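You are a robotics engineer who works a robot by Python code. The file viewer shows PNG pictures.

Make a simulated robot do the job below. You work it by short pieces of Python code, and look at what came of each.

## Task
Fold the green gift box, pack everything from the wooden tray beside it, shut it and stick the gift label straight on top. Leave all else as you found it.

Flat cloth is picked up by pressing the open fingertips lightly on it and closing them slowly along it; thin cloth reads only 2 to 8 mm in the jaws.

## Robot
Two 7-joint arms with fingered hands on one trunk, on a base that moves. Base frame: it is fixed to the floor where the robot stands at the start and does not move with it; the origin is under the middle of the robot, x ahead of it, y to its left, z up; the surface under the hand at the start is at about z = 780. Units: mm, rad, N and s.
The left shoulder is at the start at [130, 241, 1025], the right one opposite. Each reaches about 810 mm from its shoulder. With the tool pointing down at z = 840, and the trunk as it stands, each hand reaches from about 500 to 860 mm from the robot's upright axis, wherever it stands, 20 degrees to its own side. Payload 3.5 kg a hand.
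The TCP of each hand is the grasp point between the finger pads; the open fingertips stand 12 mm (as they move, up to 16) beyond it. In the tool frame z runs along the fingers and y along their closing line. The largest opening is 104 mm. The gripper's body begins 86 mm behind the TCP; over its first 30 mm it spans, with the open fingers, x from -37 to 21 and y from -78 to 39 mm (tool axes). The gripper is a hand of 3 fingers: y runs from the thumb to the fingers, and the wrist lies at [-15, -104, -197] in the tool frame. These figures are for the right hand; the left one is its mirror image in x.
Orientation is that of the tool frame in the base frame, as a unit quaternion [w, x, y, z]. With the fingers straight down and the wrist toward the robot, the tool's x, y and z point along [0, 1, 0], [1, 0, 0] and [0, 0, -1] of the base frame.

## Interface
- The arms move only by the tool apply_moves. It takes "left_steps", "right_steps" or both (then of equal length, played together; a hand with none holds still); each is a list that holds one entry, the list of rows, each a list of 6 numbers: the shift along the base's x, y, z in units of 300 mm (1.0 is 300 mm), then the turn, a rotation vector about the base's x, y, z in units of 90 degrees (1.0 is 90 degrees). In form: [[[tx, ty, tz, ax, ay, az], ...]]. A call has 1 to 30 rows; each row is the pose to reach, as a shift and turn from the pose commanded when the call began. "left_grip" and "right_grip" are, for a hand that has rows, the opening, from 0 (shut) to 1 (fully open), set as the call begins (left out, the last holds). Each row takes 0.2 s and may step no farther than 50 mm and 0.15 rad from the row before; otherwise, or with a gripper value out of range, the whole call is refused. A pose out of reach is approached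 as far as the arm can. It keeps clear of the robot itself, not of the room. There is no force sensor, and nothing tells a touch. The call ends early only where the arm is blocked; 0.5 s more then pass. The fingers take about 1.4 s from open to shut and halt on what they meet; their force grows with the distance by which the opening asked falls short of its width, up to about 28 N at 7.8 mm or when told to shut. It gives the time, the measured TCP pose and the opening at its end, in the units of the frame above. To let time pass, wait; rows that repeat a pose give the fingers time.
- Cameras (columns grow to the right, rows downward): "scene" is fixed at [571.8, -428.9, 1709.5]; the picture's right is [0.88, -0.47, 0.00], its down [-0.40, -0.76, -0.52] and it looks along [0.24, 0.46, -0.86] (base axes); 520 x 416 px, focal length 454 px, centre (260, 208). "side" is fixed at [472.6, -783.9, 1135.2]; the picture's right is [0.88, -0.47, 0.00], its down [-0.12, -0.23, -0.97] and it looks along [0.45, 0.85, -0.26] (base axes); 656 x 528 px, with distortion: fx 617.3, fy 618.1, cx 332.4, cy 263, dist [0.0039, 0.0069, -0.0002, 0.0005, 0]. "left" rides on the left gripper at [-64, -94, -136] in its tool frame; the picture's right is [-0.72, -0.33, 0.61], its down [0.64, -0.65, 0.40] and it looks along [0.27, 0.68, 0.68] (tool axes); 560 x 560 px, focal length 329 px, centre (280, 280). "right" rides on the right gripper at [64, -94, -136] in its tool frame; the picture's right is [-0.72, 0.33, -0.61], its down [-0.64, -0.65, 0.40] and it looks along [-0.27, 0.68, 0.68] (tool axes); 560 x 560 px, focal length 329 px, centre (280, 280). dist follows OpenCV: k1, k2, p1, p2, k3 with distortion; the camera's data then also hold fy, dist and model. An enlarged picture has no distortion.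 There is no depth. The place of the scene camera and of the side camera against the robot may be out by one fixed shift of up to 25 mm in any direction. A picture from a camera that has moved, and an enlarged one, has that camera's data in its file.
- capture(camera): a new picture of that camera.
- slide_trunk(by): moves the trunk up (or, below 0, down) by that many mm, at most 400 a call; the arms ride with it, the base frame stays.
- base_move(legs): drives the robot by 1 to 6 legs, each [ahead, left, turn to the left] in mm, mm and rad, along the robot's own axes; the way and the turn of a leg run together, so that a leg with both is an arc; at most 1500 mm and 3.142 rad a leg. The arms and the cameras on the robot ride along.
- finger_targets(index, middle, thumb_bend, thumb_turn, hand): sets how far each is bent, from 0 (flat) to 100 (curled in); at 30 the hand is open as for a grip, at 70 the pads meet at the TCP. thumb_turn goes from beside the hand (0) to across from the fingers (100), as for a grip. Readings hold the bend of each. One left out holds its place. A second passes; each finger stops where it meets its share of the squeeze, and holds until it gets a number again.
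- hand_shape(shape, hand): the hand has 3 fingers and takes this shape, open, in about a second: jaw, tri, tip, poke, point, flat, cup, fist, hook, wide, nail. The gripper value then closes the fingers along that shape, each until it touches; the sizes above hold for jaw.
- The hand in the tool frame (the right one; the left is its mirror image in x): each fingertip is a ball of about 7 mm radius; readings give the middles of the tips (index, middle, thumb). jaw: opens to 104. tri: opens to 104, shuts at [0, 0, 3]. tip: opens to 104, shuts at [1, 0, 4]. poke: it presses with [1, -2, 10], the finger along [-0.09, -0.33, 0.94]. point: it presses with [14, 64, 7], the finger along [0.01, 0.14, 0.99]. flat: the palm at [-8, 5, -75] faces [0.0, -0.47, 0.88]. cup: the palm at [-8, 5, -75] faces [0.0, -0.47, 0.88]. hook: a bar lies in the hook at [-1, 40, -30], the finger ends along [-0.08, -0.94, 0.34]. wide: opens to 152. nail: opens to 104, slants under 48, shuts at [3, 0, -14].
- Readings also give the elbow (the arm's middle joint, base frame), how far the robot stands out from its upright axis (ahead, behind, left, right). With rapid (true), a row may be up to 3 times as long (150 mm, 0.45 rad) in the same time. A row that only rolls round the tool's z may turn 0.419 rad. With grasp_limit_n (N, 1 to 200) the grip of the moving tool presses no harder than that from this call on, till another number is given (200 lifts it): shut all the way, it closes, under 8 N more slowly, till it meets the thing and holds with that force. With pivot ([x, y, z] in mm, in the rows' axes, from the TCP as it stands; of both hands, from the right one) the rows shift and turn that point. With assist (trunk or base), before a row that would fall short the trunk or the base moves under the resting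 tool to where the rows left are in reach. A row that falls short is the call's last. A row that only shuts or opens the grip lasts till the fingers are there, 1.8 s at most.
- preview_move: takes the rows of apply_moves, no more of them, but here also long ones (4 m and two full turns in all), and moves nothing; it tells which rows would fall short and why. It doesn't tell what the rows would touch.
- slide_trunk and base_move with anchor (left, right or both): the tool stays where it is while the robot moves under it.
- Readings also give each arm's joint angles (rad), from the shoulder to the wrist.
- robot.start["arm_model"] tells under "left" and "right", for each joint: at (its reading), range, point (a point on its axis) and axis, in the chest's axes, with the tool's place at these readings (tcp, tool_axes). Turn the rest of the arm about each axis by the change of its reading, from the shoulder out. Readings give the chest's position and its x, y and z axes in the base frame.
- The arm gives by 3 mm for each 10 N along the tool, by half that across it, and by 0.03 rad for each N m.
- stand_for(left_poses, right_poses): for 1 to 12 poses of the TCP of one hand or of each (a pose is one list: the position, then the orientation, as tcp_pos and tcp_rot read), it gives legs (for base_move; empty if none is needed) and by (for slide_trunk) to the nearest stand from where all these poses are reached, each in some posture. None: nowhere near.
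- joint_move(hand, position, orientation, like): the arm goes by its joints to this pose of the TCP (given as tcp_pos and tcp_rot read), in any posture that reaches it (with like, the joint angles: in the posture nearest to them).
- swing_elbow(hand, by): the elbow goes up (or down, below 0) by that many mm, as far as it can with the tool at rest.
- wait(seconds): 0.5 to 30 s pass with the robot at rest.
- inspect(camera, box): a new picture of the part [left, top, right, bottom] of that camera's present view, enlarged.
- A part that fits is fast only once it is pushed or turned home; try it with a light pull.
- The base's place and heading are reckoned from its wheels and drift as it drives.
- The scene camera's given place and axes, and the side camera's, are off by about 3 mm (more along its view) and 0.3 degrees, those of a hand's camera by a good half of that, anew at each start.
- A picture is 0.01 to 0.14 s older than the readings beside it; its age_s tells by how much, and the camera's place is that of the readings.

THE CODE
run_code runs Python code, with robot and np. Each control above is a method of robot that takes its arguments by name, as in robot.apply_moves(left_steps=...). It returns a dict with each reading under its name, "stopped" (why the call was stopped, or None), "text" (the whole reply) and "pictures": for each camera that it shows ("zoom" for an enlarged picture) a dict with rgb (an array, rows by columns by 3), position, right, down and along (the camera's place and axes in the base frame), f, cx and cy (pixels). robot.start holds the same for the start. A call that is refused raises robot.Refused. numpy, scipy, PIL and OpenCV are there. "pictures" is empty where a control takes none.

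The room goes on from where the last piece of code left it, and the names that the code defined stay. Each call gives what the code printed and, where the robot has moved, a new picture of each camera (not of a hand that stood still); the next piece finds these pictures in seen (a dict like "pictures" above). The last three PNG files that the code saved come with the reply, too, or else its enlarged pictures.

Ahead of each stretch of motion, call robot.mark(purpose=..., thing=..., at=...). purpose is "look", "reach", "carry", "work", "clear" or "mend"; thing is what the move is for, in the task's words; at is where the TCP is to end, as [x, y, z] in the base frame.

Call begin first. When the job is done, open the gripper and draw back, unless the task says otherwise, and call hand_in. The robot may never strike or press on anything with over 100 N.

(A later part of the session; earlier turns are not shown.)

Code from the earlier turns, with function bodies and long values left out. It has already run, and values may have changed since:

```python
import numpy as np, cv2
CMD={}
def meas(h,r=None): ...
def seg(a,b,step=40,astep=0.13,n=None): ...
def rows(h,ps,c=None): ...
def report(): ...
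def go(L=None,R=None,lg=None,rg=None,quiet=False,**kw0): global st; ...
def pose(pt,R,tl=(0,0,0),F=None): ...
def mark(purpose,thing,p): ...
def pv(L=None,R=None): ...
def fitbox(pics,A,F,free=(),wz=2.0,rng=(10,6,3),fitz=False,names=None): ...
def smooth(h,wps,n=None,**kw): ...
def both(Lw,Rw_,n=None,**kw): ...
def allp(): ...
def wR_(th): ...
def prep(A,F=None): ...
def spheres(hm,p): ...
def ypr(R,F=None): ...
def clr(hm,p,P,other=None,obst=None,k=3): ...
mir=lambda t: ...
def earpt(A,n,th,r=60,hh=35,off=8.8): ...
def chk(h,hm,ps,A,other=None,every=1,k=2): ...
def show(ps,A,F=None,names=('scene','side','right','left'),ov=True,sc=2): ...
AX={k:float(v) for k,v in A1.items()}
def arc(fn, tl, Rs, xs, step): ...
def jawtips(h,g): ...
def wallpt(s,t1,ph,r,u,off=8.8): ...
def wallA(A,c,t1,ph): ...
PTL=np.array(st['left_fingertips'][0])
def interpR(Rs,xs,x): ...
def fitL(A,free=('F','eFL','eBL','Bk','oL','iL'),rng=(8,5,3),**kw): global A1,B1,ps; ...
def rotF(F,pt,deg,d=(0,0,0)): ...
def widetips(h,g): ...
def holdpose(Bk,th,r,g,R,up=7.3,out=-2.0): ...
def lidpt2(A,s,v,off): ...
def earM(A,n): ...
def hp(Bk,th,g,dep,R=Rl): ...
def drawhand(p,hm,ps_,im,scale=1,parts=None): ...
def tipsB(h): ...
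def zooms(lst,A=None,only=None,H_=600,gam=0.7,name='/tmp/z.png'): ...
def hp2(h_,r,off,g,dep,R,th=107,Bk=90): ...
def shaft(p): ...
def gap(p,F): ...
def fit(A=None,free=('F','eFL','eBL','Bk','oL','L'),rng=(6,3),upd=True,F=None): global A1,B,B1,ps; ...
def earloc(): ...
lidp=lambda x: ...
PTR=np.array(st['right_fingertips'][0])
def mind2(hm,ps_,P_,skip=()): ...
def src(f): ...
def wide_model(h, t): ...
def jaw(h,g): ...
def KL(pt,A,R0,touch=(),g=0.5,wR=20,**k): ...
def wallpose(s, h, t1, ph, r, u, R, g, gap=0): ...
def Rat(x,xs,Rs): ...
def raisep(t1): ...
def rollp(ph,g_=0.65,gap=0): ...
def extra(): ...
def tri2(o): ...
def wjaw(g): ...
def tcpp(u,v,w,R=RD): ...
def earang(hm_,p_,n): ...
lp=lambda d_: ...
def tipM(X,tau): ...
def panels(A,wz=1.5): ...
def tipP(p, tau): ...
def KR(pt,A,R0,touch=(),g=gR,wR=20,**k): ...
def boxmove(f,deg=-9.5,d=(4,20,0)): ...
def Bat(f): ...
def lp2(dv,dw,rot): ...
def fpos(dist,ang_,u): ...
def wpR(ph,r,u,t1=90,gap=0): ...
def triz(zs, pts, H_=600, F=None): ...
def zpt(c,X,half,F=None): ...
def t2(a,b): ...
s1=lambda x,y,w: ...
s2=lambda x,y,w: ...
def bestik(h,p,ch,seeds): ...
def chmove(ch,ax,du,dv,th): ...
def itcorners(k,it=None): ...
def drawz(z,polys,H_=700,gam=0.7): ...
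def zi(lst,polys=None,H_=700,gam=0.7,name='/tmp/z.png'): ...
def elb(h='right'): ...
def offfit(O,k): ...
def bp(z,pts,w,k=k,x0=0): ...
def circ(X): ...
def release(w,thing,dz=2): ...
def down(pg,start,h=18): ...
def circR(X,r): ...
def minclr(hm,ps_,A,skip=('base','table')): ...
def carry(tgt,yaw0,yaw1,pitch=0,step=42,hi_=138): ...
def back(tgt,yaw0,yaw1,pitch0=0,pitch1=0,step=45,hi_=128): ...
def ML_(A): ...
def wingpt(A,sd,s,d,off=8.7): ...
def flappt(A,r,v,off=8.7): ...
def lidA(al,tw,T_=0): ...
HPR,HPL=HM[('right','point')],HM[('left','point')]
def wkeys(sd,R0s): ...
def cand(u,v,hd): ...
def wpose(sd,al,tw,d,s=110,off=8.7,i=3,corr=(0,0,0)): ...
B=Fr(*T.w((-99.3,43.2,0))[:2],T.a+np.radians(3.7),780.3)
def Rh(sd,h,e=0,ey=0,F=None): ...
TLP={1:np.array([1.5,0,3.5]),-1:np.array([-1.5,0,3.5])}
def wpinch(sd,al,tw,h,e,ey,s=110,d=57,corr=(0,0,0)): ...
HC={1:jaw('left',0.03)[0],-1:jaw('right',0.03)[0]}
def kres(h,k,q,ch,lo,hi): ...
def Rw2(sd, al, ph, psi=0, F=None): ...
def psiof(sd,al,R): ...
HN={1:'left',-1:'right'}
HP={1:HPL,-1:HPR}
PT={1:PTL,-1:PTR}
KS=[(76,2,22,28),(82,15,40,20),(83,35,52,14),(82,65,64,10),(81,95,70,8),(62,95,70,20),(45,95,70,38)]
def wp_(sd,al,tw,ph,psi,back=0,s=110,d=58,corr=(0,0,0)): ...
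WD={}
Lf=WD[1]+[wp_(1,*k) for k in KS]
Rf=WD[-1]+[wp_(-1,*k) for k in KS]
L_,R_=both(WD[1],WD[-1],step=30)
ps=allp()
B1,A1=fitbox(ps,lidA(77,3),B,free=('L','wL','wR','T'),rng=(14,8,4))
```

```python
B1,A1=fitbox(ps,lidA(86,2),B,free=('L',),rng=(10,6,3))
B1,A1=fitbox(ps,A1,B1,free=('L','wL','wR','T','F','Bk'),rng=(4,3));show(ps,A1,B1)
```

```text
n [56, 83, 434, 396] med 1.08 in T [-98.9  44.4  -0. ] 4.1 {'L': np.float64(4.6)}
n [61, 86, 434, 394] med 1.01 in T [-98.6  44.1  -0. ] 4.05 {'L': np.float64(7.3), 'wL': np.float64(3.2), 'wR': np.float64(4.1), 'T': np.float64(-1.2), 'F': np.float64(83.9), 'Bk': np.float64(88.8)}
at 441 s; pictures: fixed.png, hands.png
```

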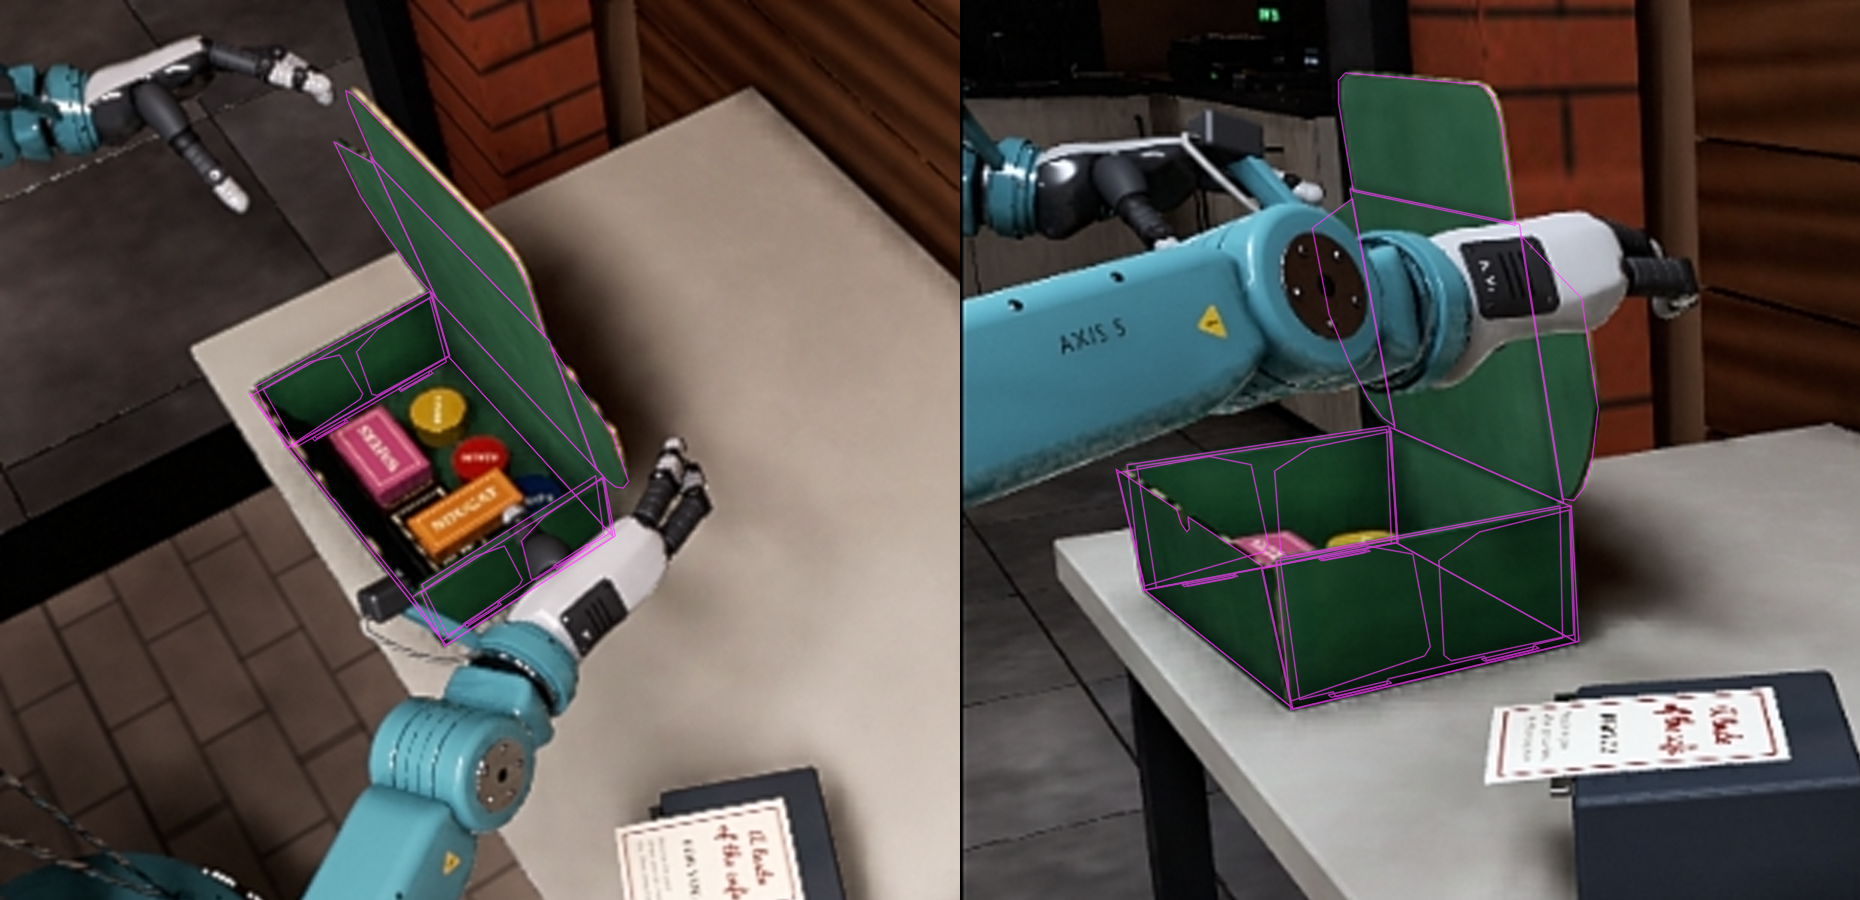

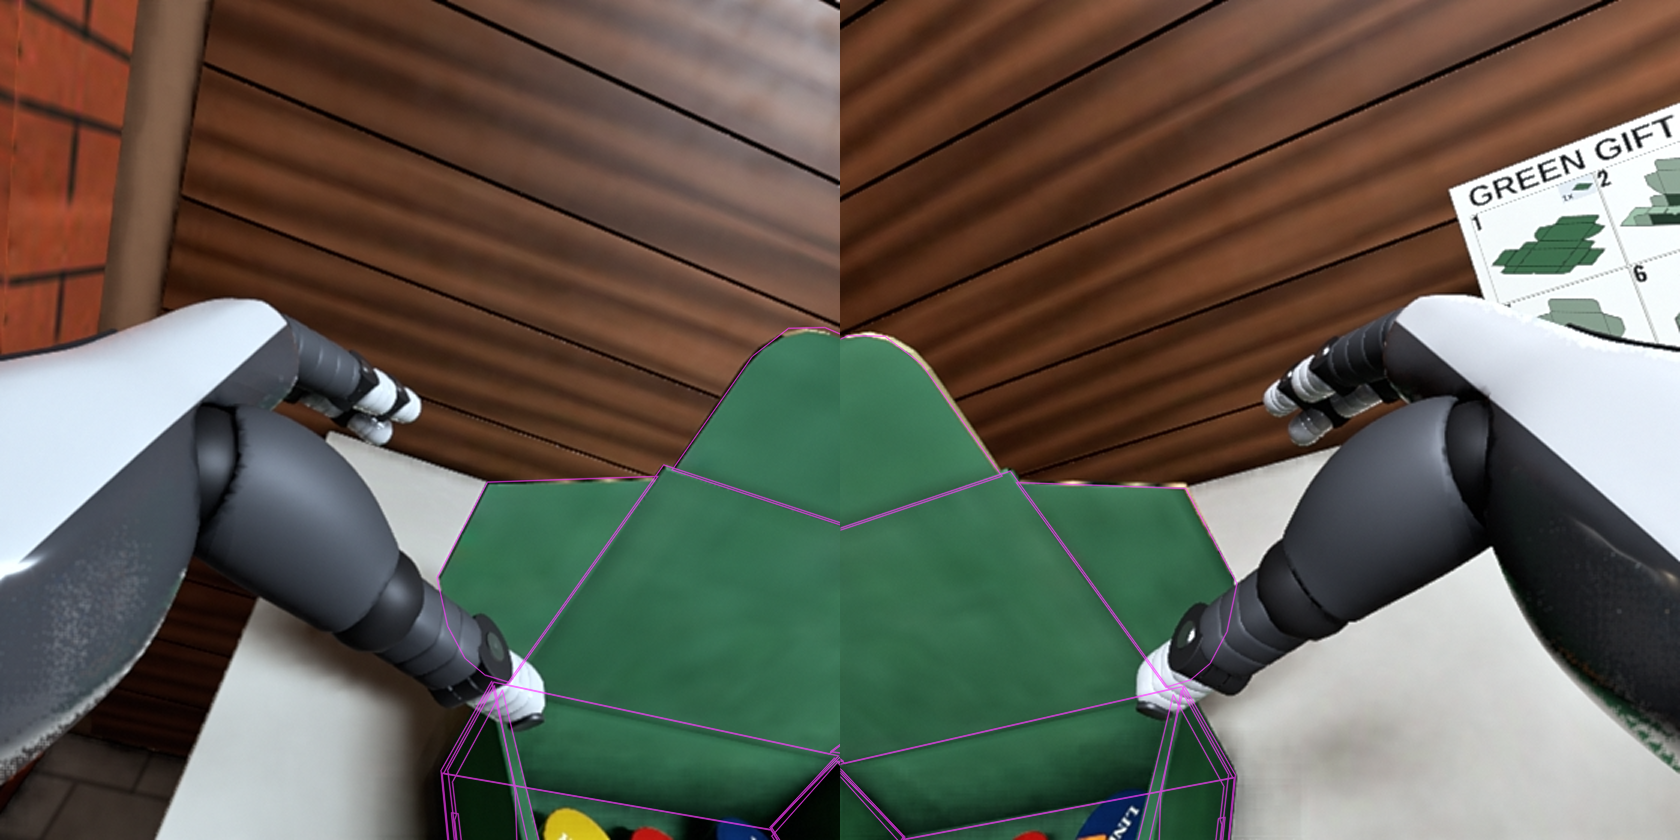

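```python
B=B1
def lidA(al,tw,T_=0): return {**AX,'F':84,'Bk':89.3,'L':90.7-al,'wL':tw,'wR':tw,'T':T_}
KS=[(84.3,3.5,22,20),(87,15,40,16),(86,35,52,12),(84,65,64,10),(82,95,70,8),(62,95,70,22),(45,95,70,38)]
print(np.round(wingpt(A1,1,110,55,0),1),np.round(wingpt(lidA(84.3,3.5),1,110,55,0),1))
G={sd:wp_(sd,*KS[0],d=55) for sd in(1,-1)};G0={sd:wp_(sd,*KS[0],d=55,back=22) for sd in(1,-1)}
L_,R_=both([G0[1],G[1]],[G0[-1],G[-1]],step=22)
for sd,P_ in((1,L_),(-1,R_)): print(minclr(jaw(HN[sd],0.35)[0],P_,A1),minclr(jaw(HN[sd],0.8)[0],P_,A1))
print(pv(L_+[wp_(1,*k,d=55) for k in KS[1:]],R_+[wp_(-1,*k,d=55) for k in KS[1:]]),len(L_))
mark('reach','lid wings of the gift box',R_[-1])
go(L_,R_,lg=0.35,rg=0.35)
ps=allp();zs=zi([('left',(200,260,400,460)),('right',(160,260,360,460))],polys=[B.w(panels(A1)[k]) for k in('wL','wR')],H_=800)
```

```text
[ 68.5 171.9 190.5] [ 68.2 171.9 190.6]
(7.7, 'wL', 1) (30.0, 'wL', 0)
(8.5, 'wR', 1) (29.2, 'wR', 3)
left hand would fall short: row 10 (row 10: joint 7 at its end (1 is at the shoulder); short by 3.0 mm and 0.0 rad; another posture of the arm reaches the last pose; with assist the robot looks for a place from which the rows are in reach) | right hand would fall short: row 10 (row 10: joint 7 at its end (1 is at the shoulder);  4
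["left joints allow a turn about the tool's z of: [2.094, -2.793]", "right joints allow a turn about the tool's z of: [2.269, -1.396]"]
l tcp [ 67.4 175.6 195.3] meas-cmd [0.5 1.1 2.2] rot [-0.1  0.1 -0.2] open 42.1 q [0.65, 0.75, -0.53, 1.78, 0.65, -0.43, 1.54]
   tips [[95.8, 180.3, 202.2], [94.3, 185.7, 186.8], [42.0, 161.9, 191.8]] [54.0, 54.0, 53.0, 100.0]
r tcp [  65.7 -175.8  194.1] meas-cmd [-1.2 -1.3  1. ] rot [-0.  -0.3 -0.2] open 38.5 q [0.91, 0.83, -0.87, 1.62, 0.92, -0.24, 1.44]
   tips [[90.1, -179.7, 202.0], [90.1, -185.2, 185.0], [40.8, -161.3, 191.0]] [57.0, 56.0, 54.0, 100.0]
at 443 s; pictures: scene, right, left, side, z.png
```

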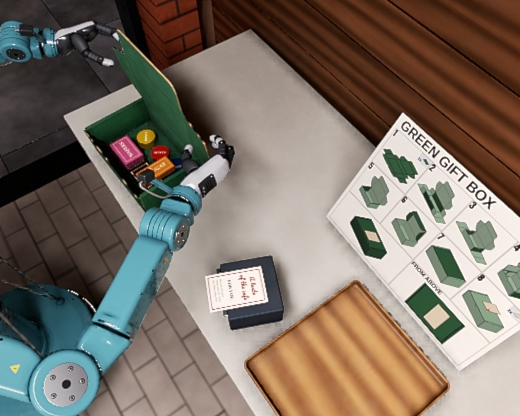

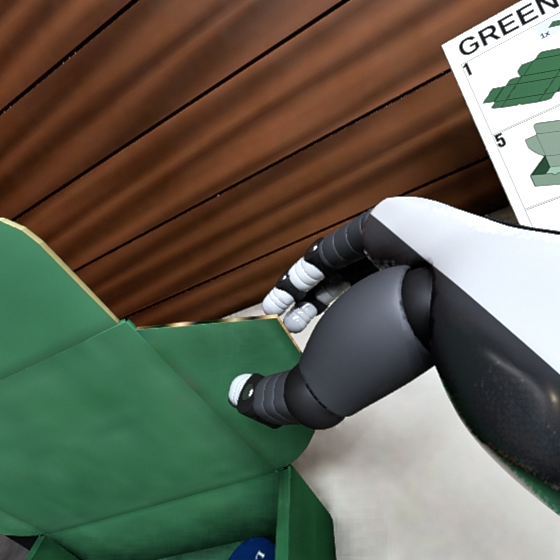

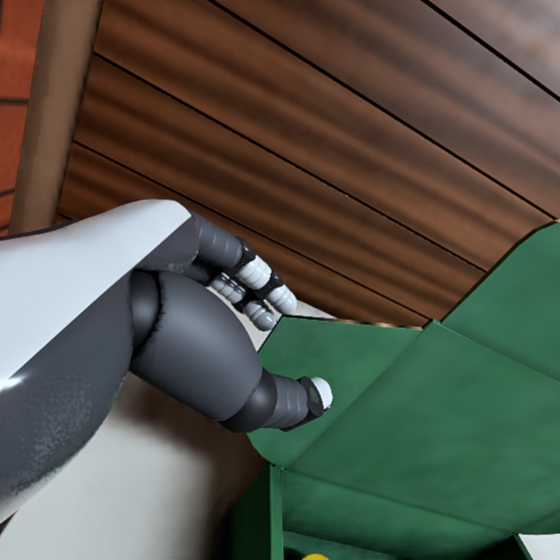

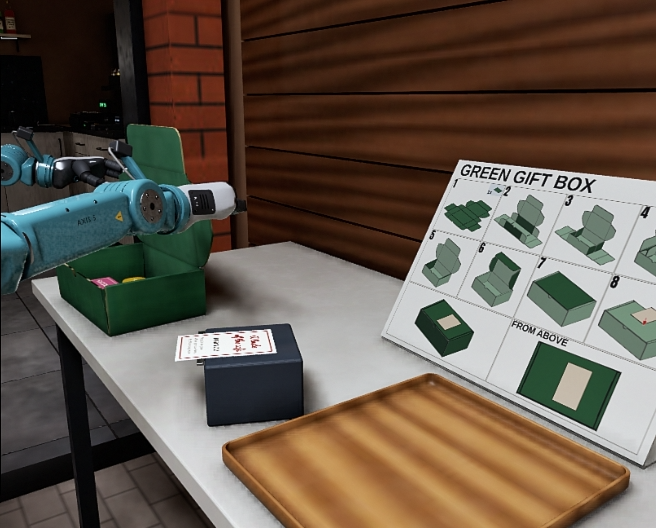

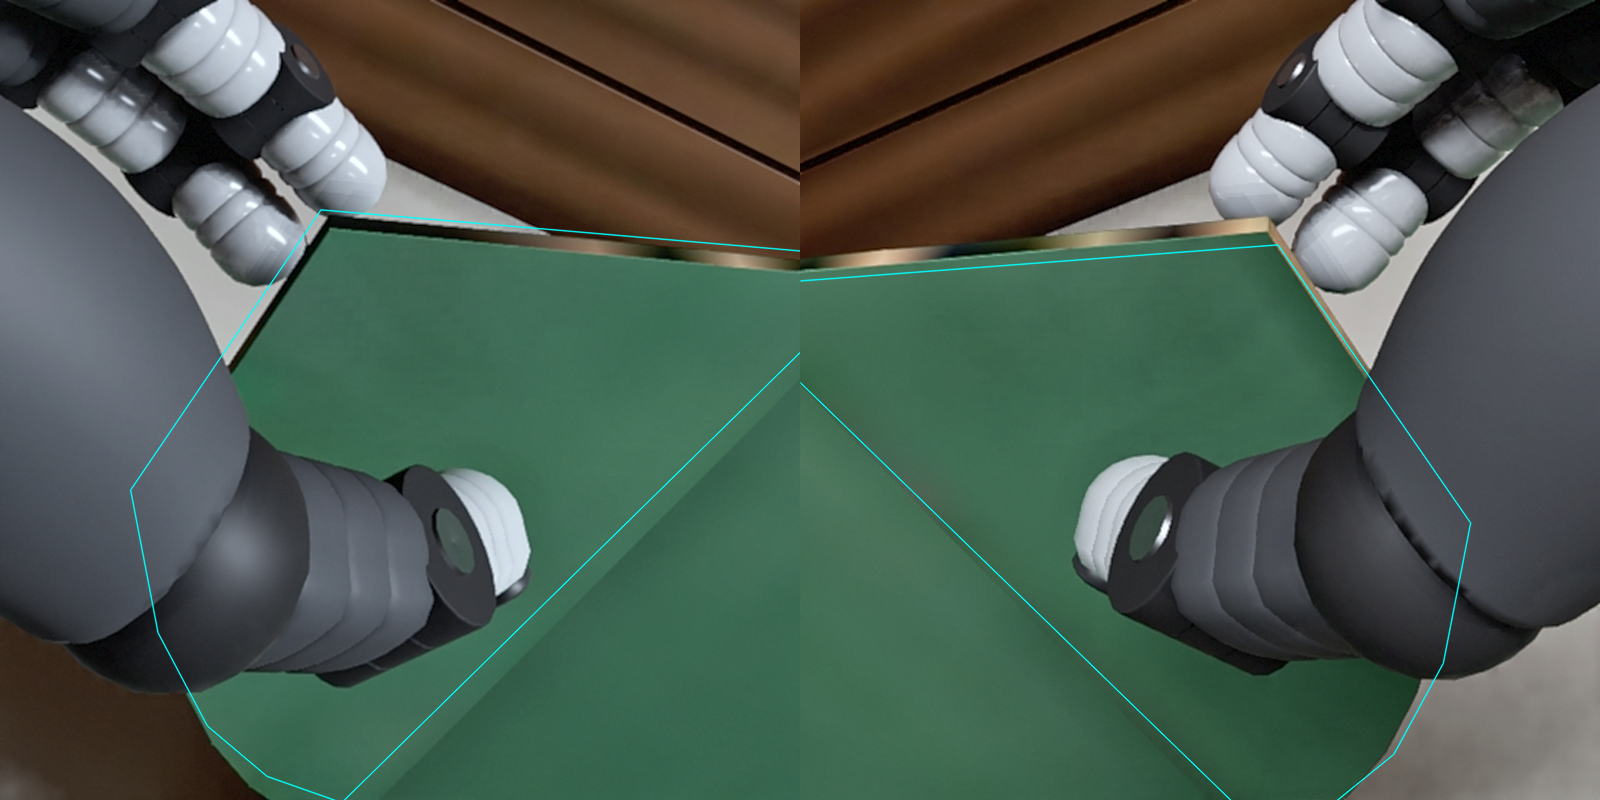

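```python
for last in [[(62,95,70,28),(45,95,70,46)],[(62,95,70,30),(45,95,70,52)],[(62,95,66,28),(45,95,64,46)],[(62,95,70,34),(45,95,70,58)]]:
    ks=KS[1:5]+last
    L_,R_=both([wp_(1,*k,d=55) for k in ks],[wp_(-1,*k,d=55) for k in ks],step=25)
    print(last,len(L_),pv(L_,R_))
    print('   ',ypr(L_[-1][1]),clr(HC[1],L_[-1],[p for p in prep(lidA(45,95)) if p[0]!='wL'],other=spheres(HC[-1],R_[-1]),k=4))
```

```text
[(62, 95, 70, 28), (45, 95, 70, 46)] 11 ok
    [76, 14, -87] other/wrist:15 oL/mid3:23 iL/mid3:23 eFL/mid3:25
[(62, 95, 70, 30), (45, 95, 70, 52)] 11 ok
    [76, 14, -81] other/wrist:5 oL/mid3:23 iL/mid3:23 eFL/mid3:24
[(62, 95, 66, 28), (45, 95, 64, 46)] 11 ok
    [71, 18, -86] oL/mid3:24 iL/mid3:24 eFL/mid3:25 F/th1:30
[(62, 95, 70, 34), (45, 95, 70, 58)] 11 ok
    [76, 14, -75] other/wrist:-7 oL/mid3:23 iL/mid3:23 eFL/mid3:24
at 443 s; pictures: scene, side
```

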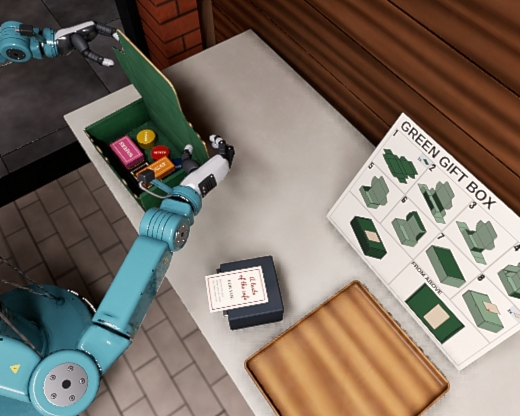

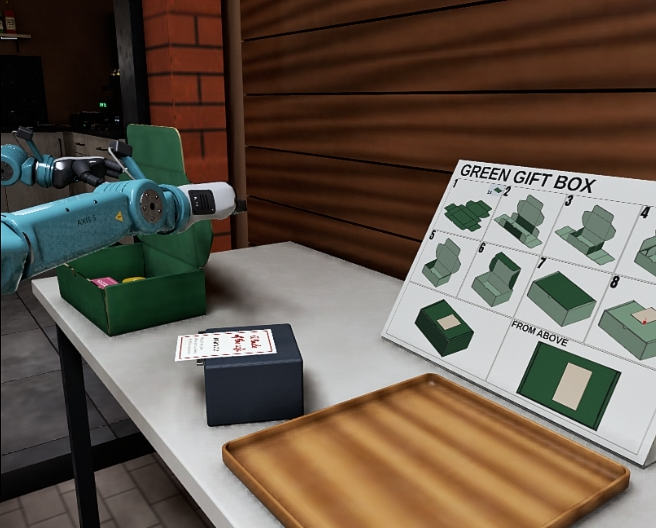

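```python
mark('work','lid wings of the gift box',wp_(-1,*KS[2],d=55))
go([CMD['left']],[CMD['right']],lg=0,rg=0,grasp_limit_n=200)
ks=KS[1:3]
L_,R_=both([wp_(1,*k,d=55) for k in ks],[wp_(-1,*k,d=55) for k in ks],step=8,astep=0.09,blend=0.1)
print(len(L_),pv(L_,R_))
go(L_,R_)
ps=allp();B1,A1=fitbox(ps,lidA(86,35),B,free=('L','wL','wR'),rng=(8,5,3));show(ps,A1,B1)
```

```text
["left joints allow a turn about the tool's z of: [2.094, -2.793]", "right joints allow a turn about the tool's z of: [2.269, -1.396]"]
l tcp [ 67.6 175.4 193.7] meas-cmd [0.7 1.  0.6] rot [ 0.   0.2 -0.2] open 0.3 q [0.65, 0.75, -0.53, 1.78, 0.65, -0.43, 1.54]
   tips [[73.6, 171.1, 198.6], [74.6, 178.2, 183.6], [61.4, 171.3, 192.8]] [70.0, 70.0, 70.0, 100.0]
r tcp [  65.5 -175.2  194.1] meas-cmd [-1.4 -0.8  1. ] rot [ 0.  -0.3  0.1] open 0.0 q [0.92, 0.83, -0.87, 1.62, 0.92, -0.24, 1.44]
   tips [[70.7, -170.5, 198.6], [71.1, -177.4, 182.8], [58.6, -170.2, 192.3]] [71.0, 71.0, 69.0, 100.0]
8 ok
["left joints allow a turn about the tool's z of: [5.411, -2.269]", "right joints allow a turn about the tool's z of: [2.443, -5.411]"]
l tcp [ 38.6 167.1 192.5] meas-cmd [-2.1  3.1  1.5] rot [ 0.3  0.1 -0. ] open 0.3 q [0.3, 0.15, -0.26, 2.03, -0.4, -0.74, 1.96]
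   tips [[45.6, 167.0, 198.2], [44.6, 173.1, 182.4], [35.5, 160.5, 190.9]] [70.0, 70.0, 70.0, 100.0]
r tcp [  39.3 -167.9  191.3] meas-cmd [-1.5 -3.9  0.3] rot [ 0.1  0.1 -0.4] open 0.0 q [0.36, 0.2, -0.26, 1.95, -0.22, -0.67, 1.88]
   tips [[45.7, -167.0, 196.5], [44.1, -171.5, 178.2], [36.5, -161.2, 190.1]] [71.0, 70.0, 69.0, 100.0]
n [56, 45, 312, 422] med 0.77 in T [-96.8  44.2  -0. ] 3.78 {'L': np.float64(7.6), 'wL': np.float64(32.0), 'wR': np.float64(26.3)}
at 447 s; pictures: scene, right, left, side, fixed.png, hands.png
```

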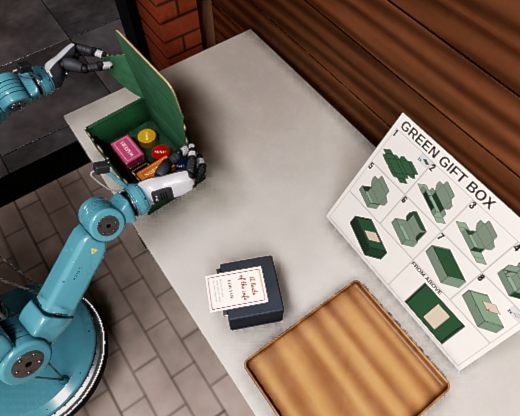

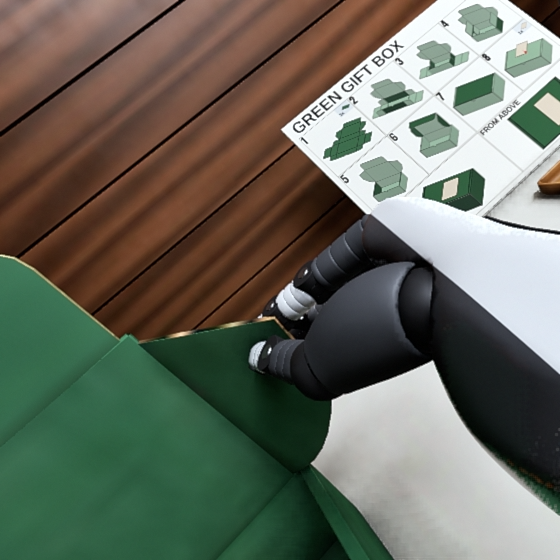

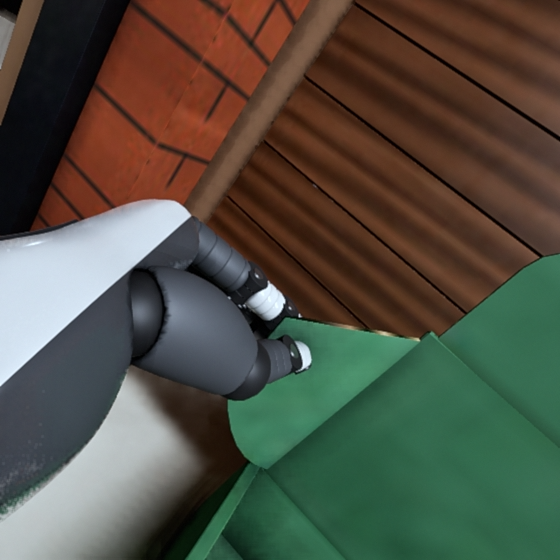

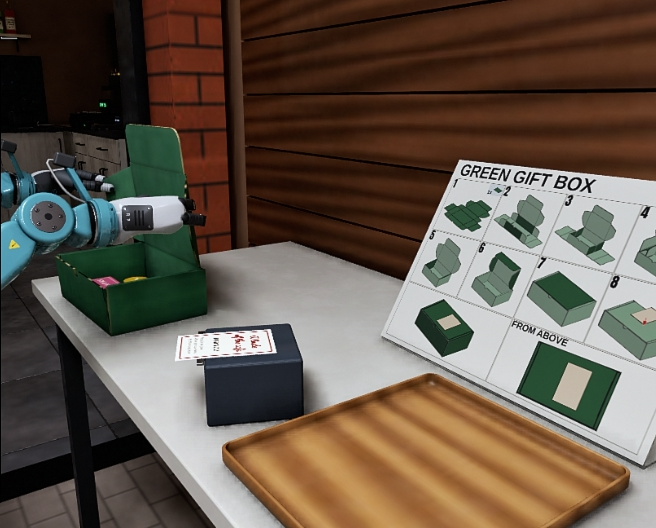

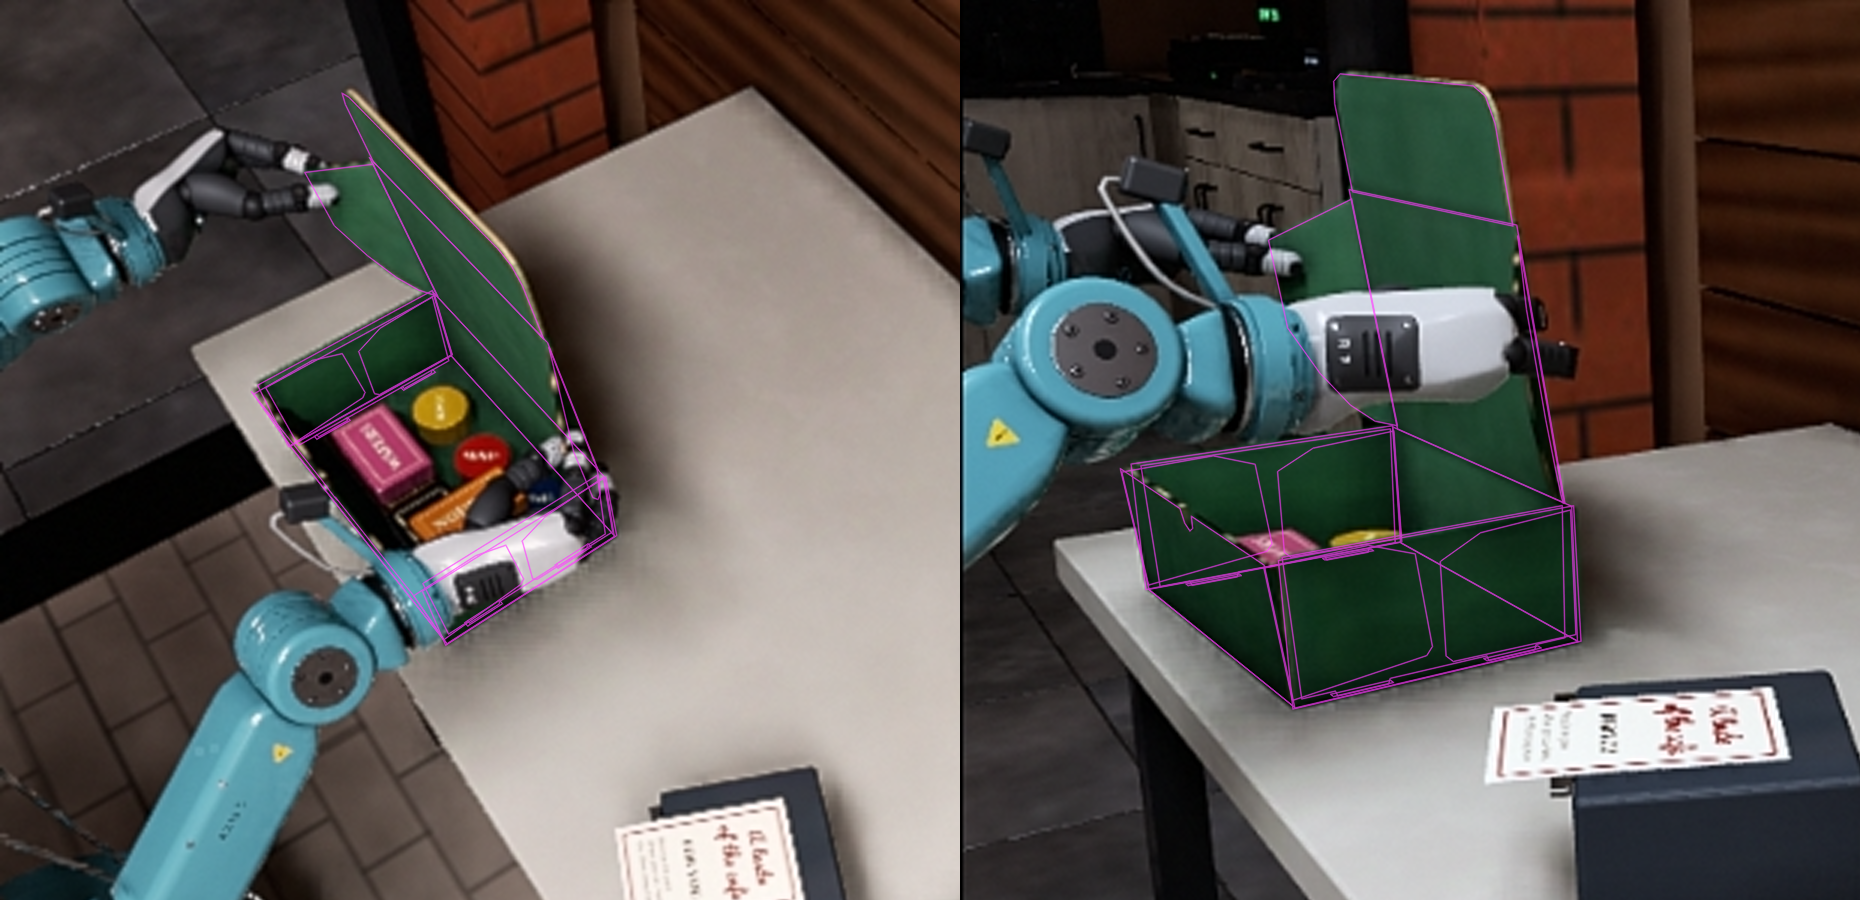

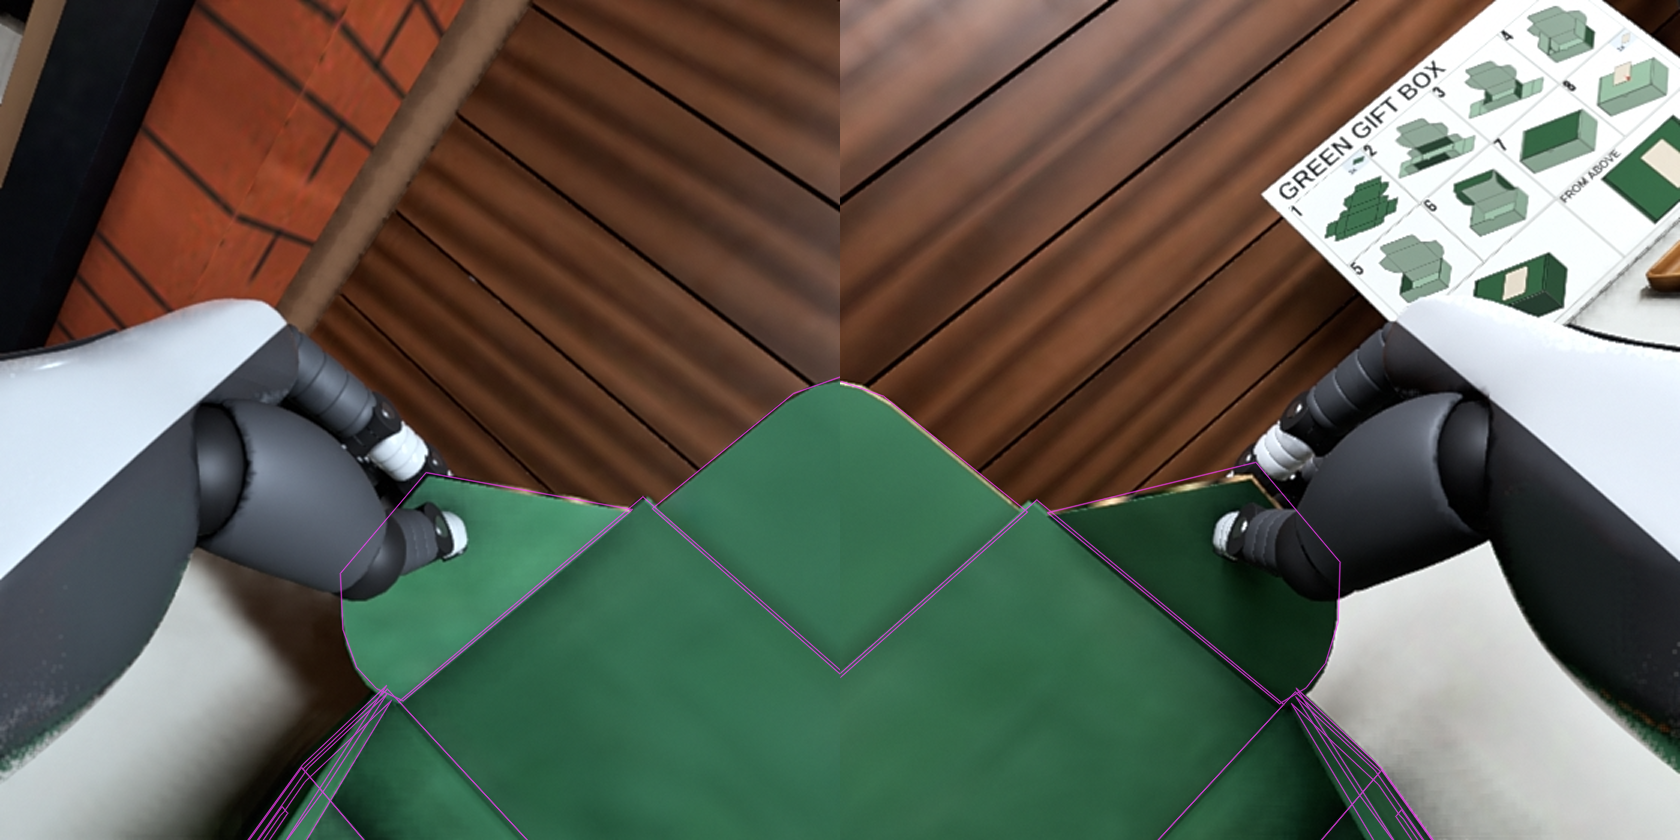

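```python
B1,A1=fitbox(ps,{**A1,'wR':33},B1,free=('L','wL','wR'),rng=(4,3))
def lidco(X,al,F):
    x=F.l(X)-np.array([82.5,0,81.5]);a=np.radians(al);return np.array([x@[-np.cos(a),0,np.sin(a)],x[1],x@[np.sin(a),0,np.cos(a)]])
al=180-A1['Bk']-A1['L']
for sd in(1,-1):
    p,R=meas(HN[sd]);c=lidco(p+R@TLP[sd],al,B1);print(np.round(c,1),'d',np.hypot(abs(c[1])-117,c[2]).round(1),'th',np.degrees(np.arctan2(-c[2],abs(c[1])-117)).round(1))
print(al)
```

```text
n [62, 45, 315, 419] med 0.85 in T [-96.5  44.1  -0. ] 3.91 {'L': np.float64(7.7), 'wL': np.float64(31.9), 'wR': np.float64(32.5)}
[113.5 165.4 -30.1] d 57.0 th 31.9
[ 112.1 -165.8  -28.8] d 56.7 th 30.6
83.01143008451596
at 447 s; pictures: none, as the robot has not moved
```

```python
B=B1
ks1=[(83.5,46,57,11),(83.5,58,62,10),(83,70,66,10)];ks2=[(82.5,84,69,9),(82,97,70,8)]
f=lambda sd,ks:[wp_(sd,*k,s=111.5,d=56.5) for k in ks]
L_,R_=both(f(1,ks1),f(-1,ks1),step=12,astep=0.09,blend=0.1)
print(len(L_),pv(L_+f(1,ks2),R_+f(-1,ks2)))
mark('work','lid wings of the gift box',f(-1,ks2)[-1])
if go(L_,R_):
    L_,R_=both(f(1,ks2),f(-1,ks2),step=12,astep=0.09,blend=0.1)
    go(L_,R_,lg=0,rg=0,grasp_limit_n=14)
ps=allp();B1,A1=fitbox(ps,lidA(82,93),B,free=('L','wL','wR'),rng=(8,5,3));show(ps,A1,B1)
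```

```text
5 ok
["left joints allow a turn about the tool's z of: [6.109, 0.0]", "right joints allow a turn about the tool's z of: [0.349, -5.76]"]
l tcp [ 13.  140.6 187.4] meas-cmd [-0.  3. -0.] rot [0.1 0.  0.2] open 0.3 q [0.21, -0.06, -0.38, 1.98, -1.06, -0.79, 2.35]
   tips [[19.2, 142.4, 193.6], [17.1, 145.5, 177.8], [12.2, 133.1, 187.8]] [70.0, 71.0, 70.0, 100.0]
r tcp [  11.6 -143.   186.7] meas-cmd [-1.5 -5.4 -0.7] rot [-0.1  0.5 -0.7] open 0.0 q [0.24, -0.04, -0.34, 1.96, -0.9, -0.71, 2.26]
   tips [[17.6, -143.8, 192.4], [13.2, -147.1, 173.4], [9.9, -135.3, 186.6]] [71.0, 71.0, 69.0, 100.0]
["left joints allow a turn about the tool's z of: [6.283, 0.0]", "right joints allow a turn about the tool's z of: [0.0, -6.109]"]
l tcp [  7.4 114.3 186.3] meas-cmd [-0.7  3.1  0.7] rot [-0.3 -0.1  0.6] open 0.3 q [0.26, -0.06, -0.52, 1.87, -1.29, -0.94, 2.6]
   tips [[14.2, 117.2, 194.2], [12.1, 118.8, 175.4], [7.4, 106.1, 187.7]] [67.0, 71.0, 70.0, 100.0]
r tcp [   8.4 -117.3  183.8] meas-cmd [ 0.2 -6.  -1.8] rot [ 0.4  0.3 -1. ] open 0.0 q [0.26, -0.08, -0.45, 1.87, -1.18, -0.79, 2.52]
   tips [[13.2, -119.2, 193.2], [12.3, -119.2, 173.6], [8.1, -105.7, 186.1]] [70.0, 71.0, 68.0, 100.0]
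n [51, 38, 460, 416] med 0.79 in T [-96.7  41.9  -0. ] 3.87 {'L': np.float64(8.5), 'wL': np.float64(92.8), 'wR': np.float64(94.0)}
at 450 s; pictures: scene, right, left, side, fixed.png, hands.png
```

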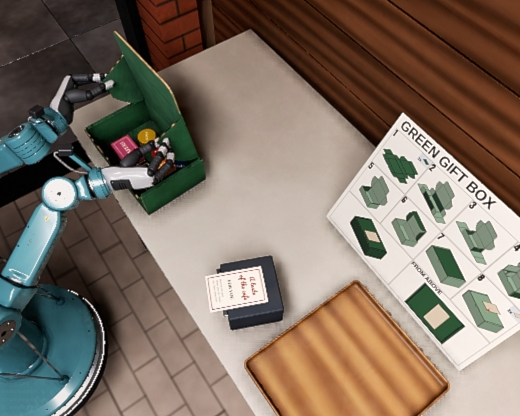

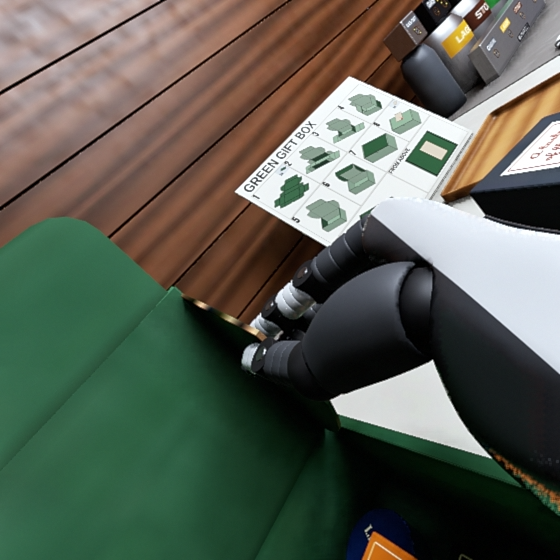

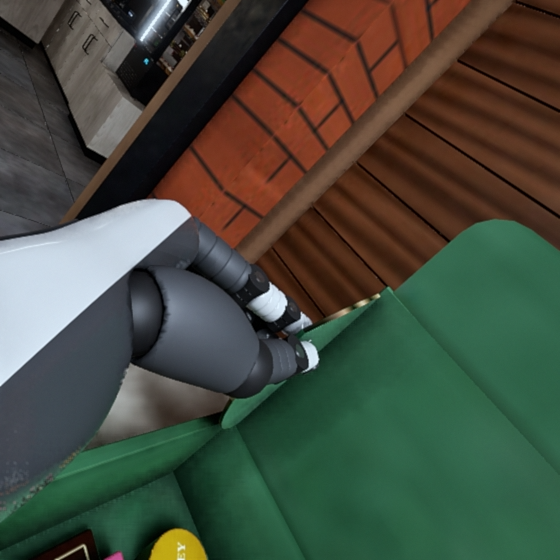

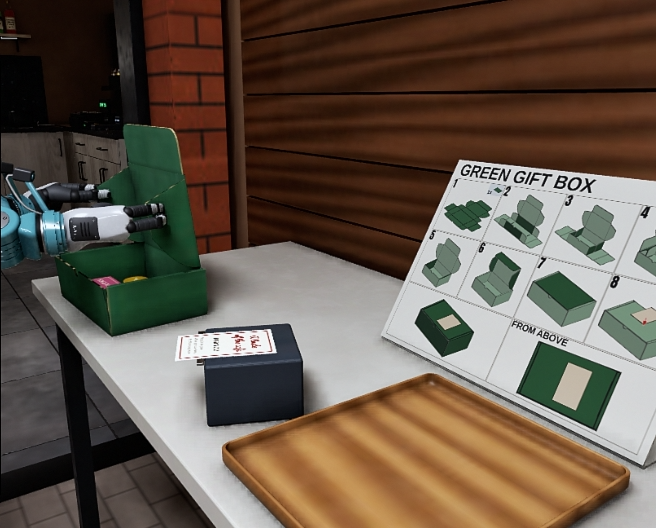

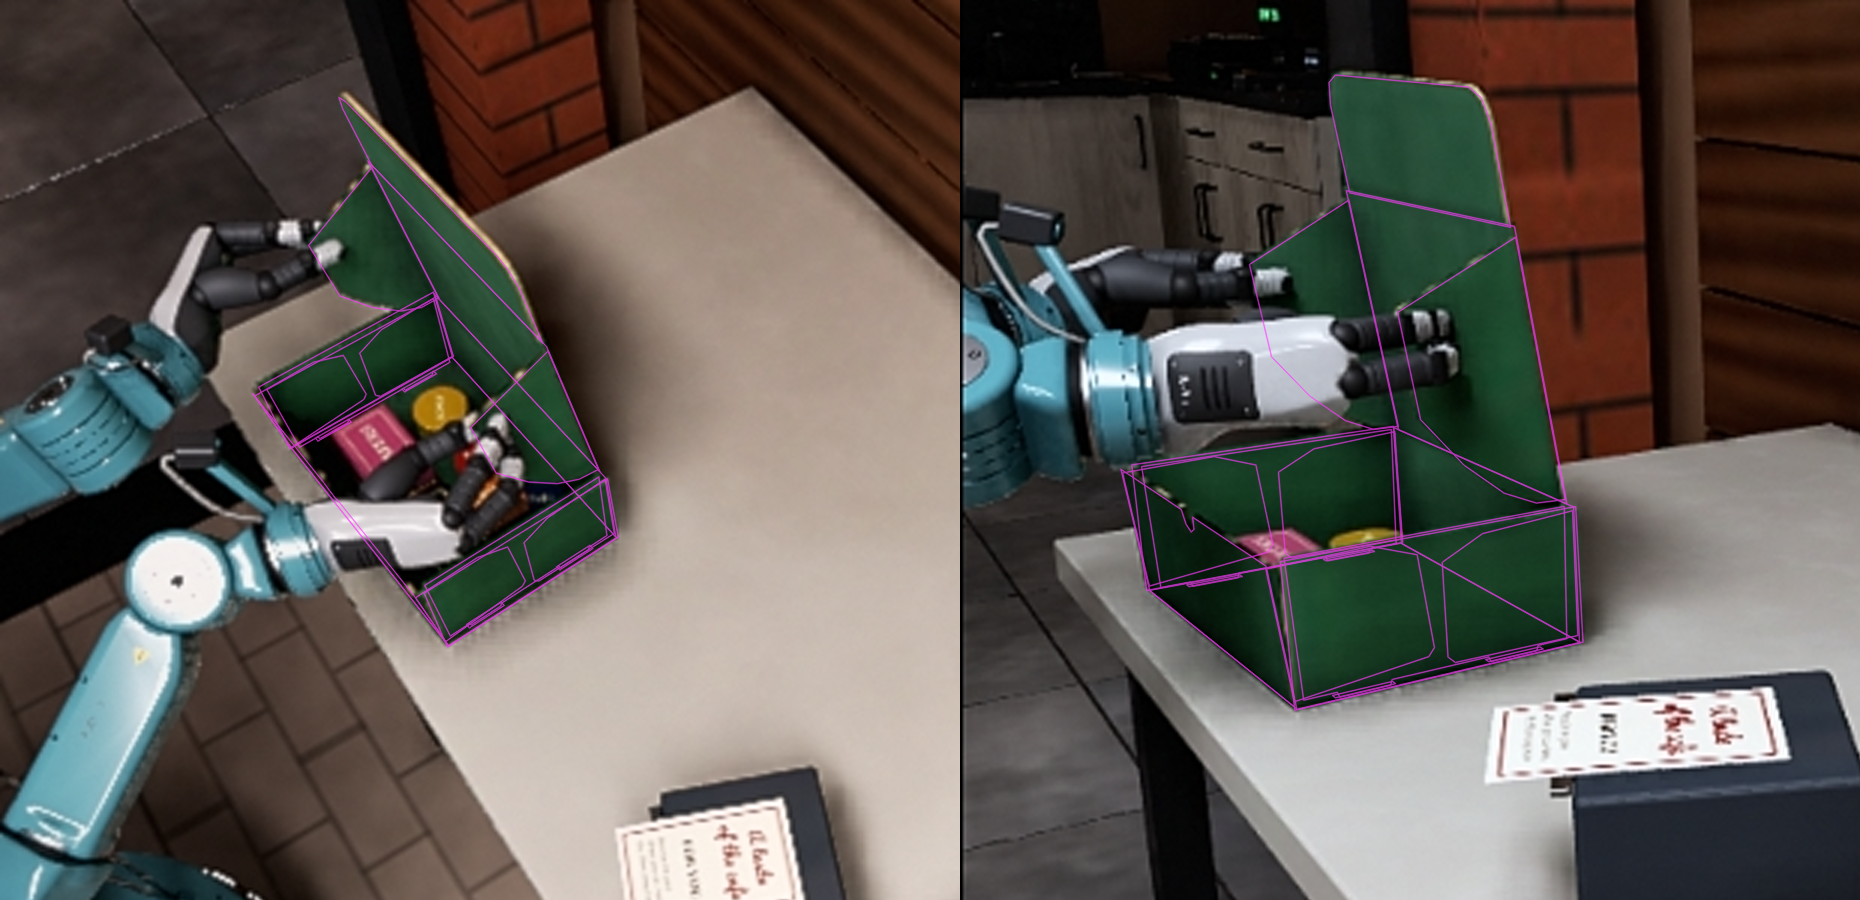

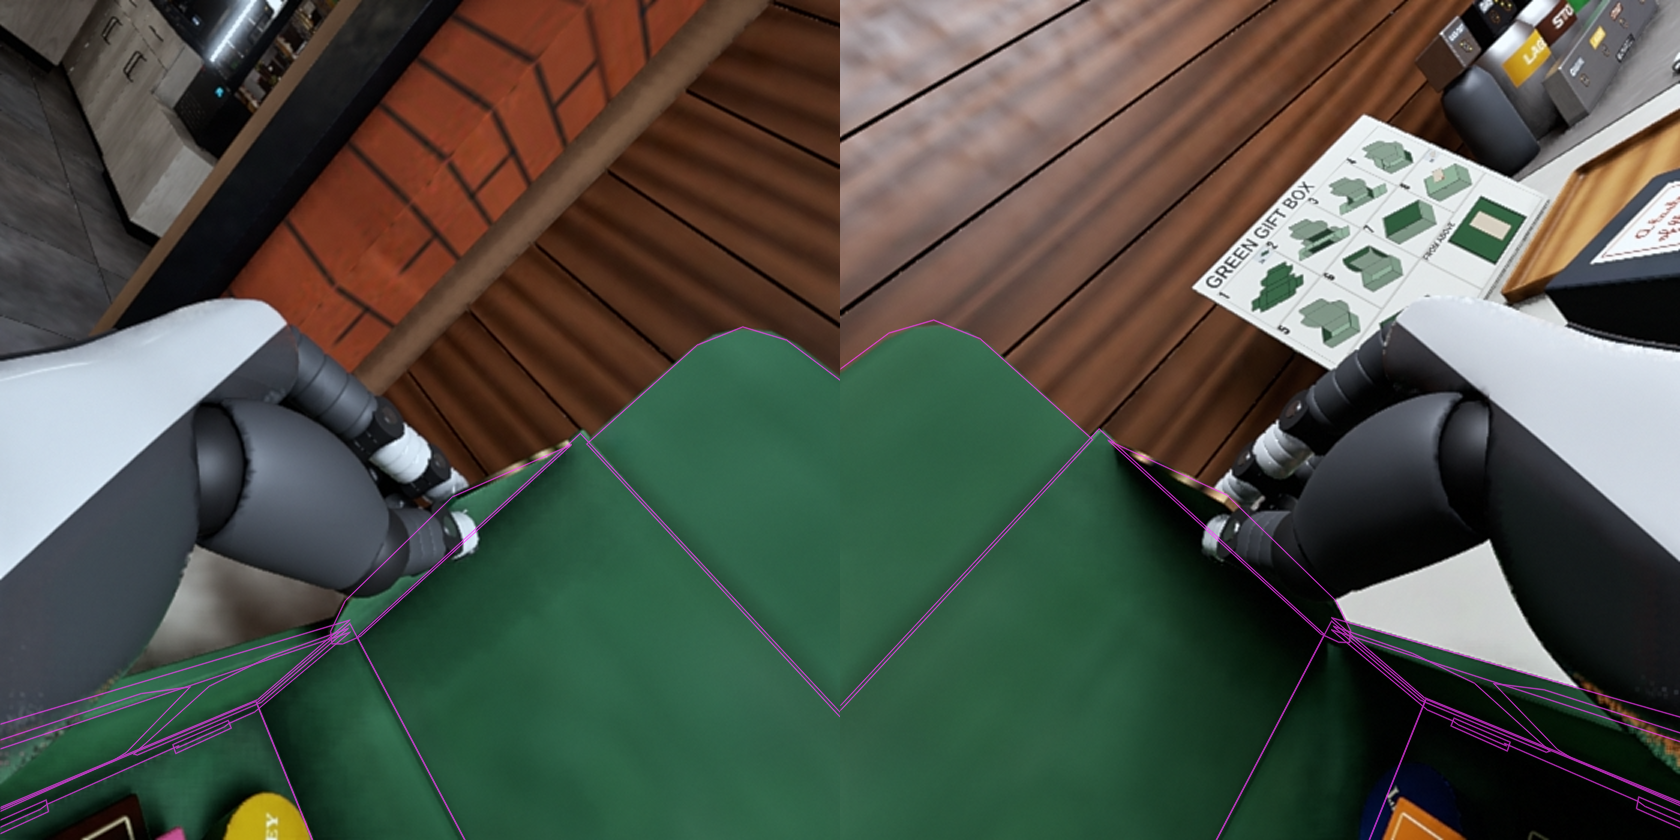

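```python
zs=zi([zpt('left',(60,118,85),45,B1),zpt('right',(60,-118,85),45,B1)],polys=[],H_=800,gam=0.55)
def wq_(sd,al,tw,h,e,ey=0,s=111.5,d=56.5): return pose(wingpt(lidA(al,tw),sd,s,d,0),Rh(sd,h,e,ey),TLP[sd])
print(ypr(CMD['left'][1]),ypr(Rh(1,20,0,3)))
for ks in ([(73,98,21,0,2),(64,98,21,-1,1),(55,98,22,-2,0),(45,97,22,-3,0)],[(73,98,21,-2,2),(64,98,22,-4,1),(55,98,23,-6,0),(45,97,24,-8,0)]):
    L_,R_=both([wq_(1,*k) for k in ks],[wq_(-1,*k) for k in ks],step=14,blend=0.1)
    print(len(L_),pv(L_,R_))
    print('   ',ypr(L_[-1][1]),clr(HC[1],L_[-1],[p for p in prep(lidA(45,95)) if p[0]!='wL'],other=spheres(HC[-1],R_[-1]),k=6))
```

```text
[70, 3, -90] [70, 3, -90]
7 ok
    [68, 0, -87] oL/mid2:20 iL/mid3:21 eFL/mid3:22 F/th1:34 L/idx3:39 eBL/mid3:51
7 ok
    [66, 0, -82] oL/mid3:21 iL/mid3:21 eFL/mid3:22 F/th1:38 L/idx3:38 eBL/mid3:51
at 450 s; pictures: scene, side, z.png
```

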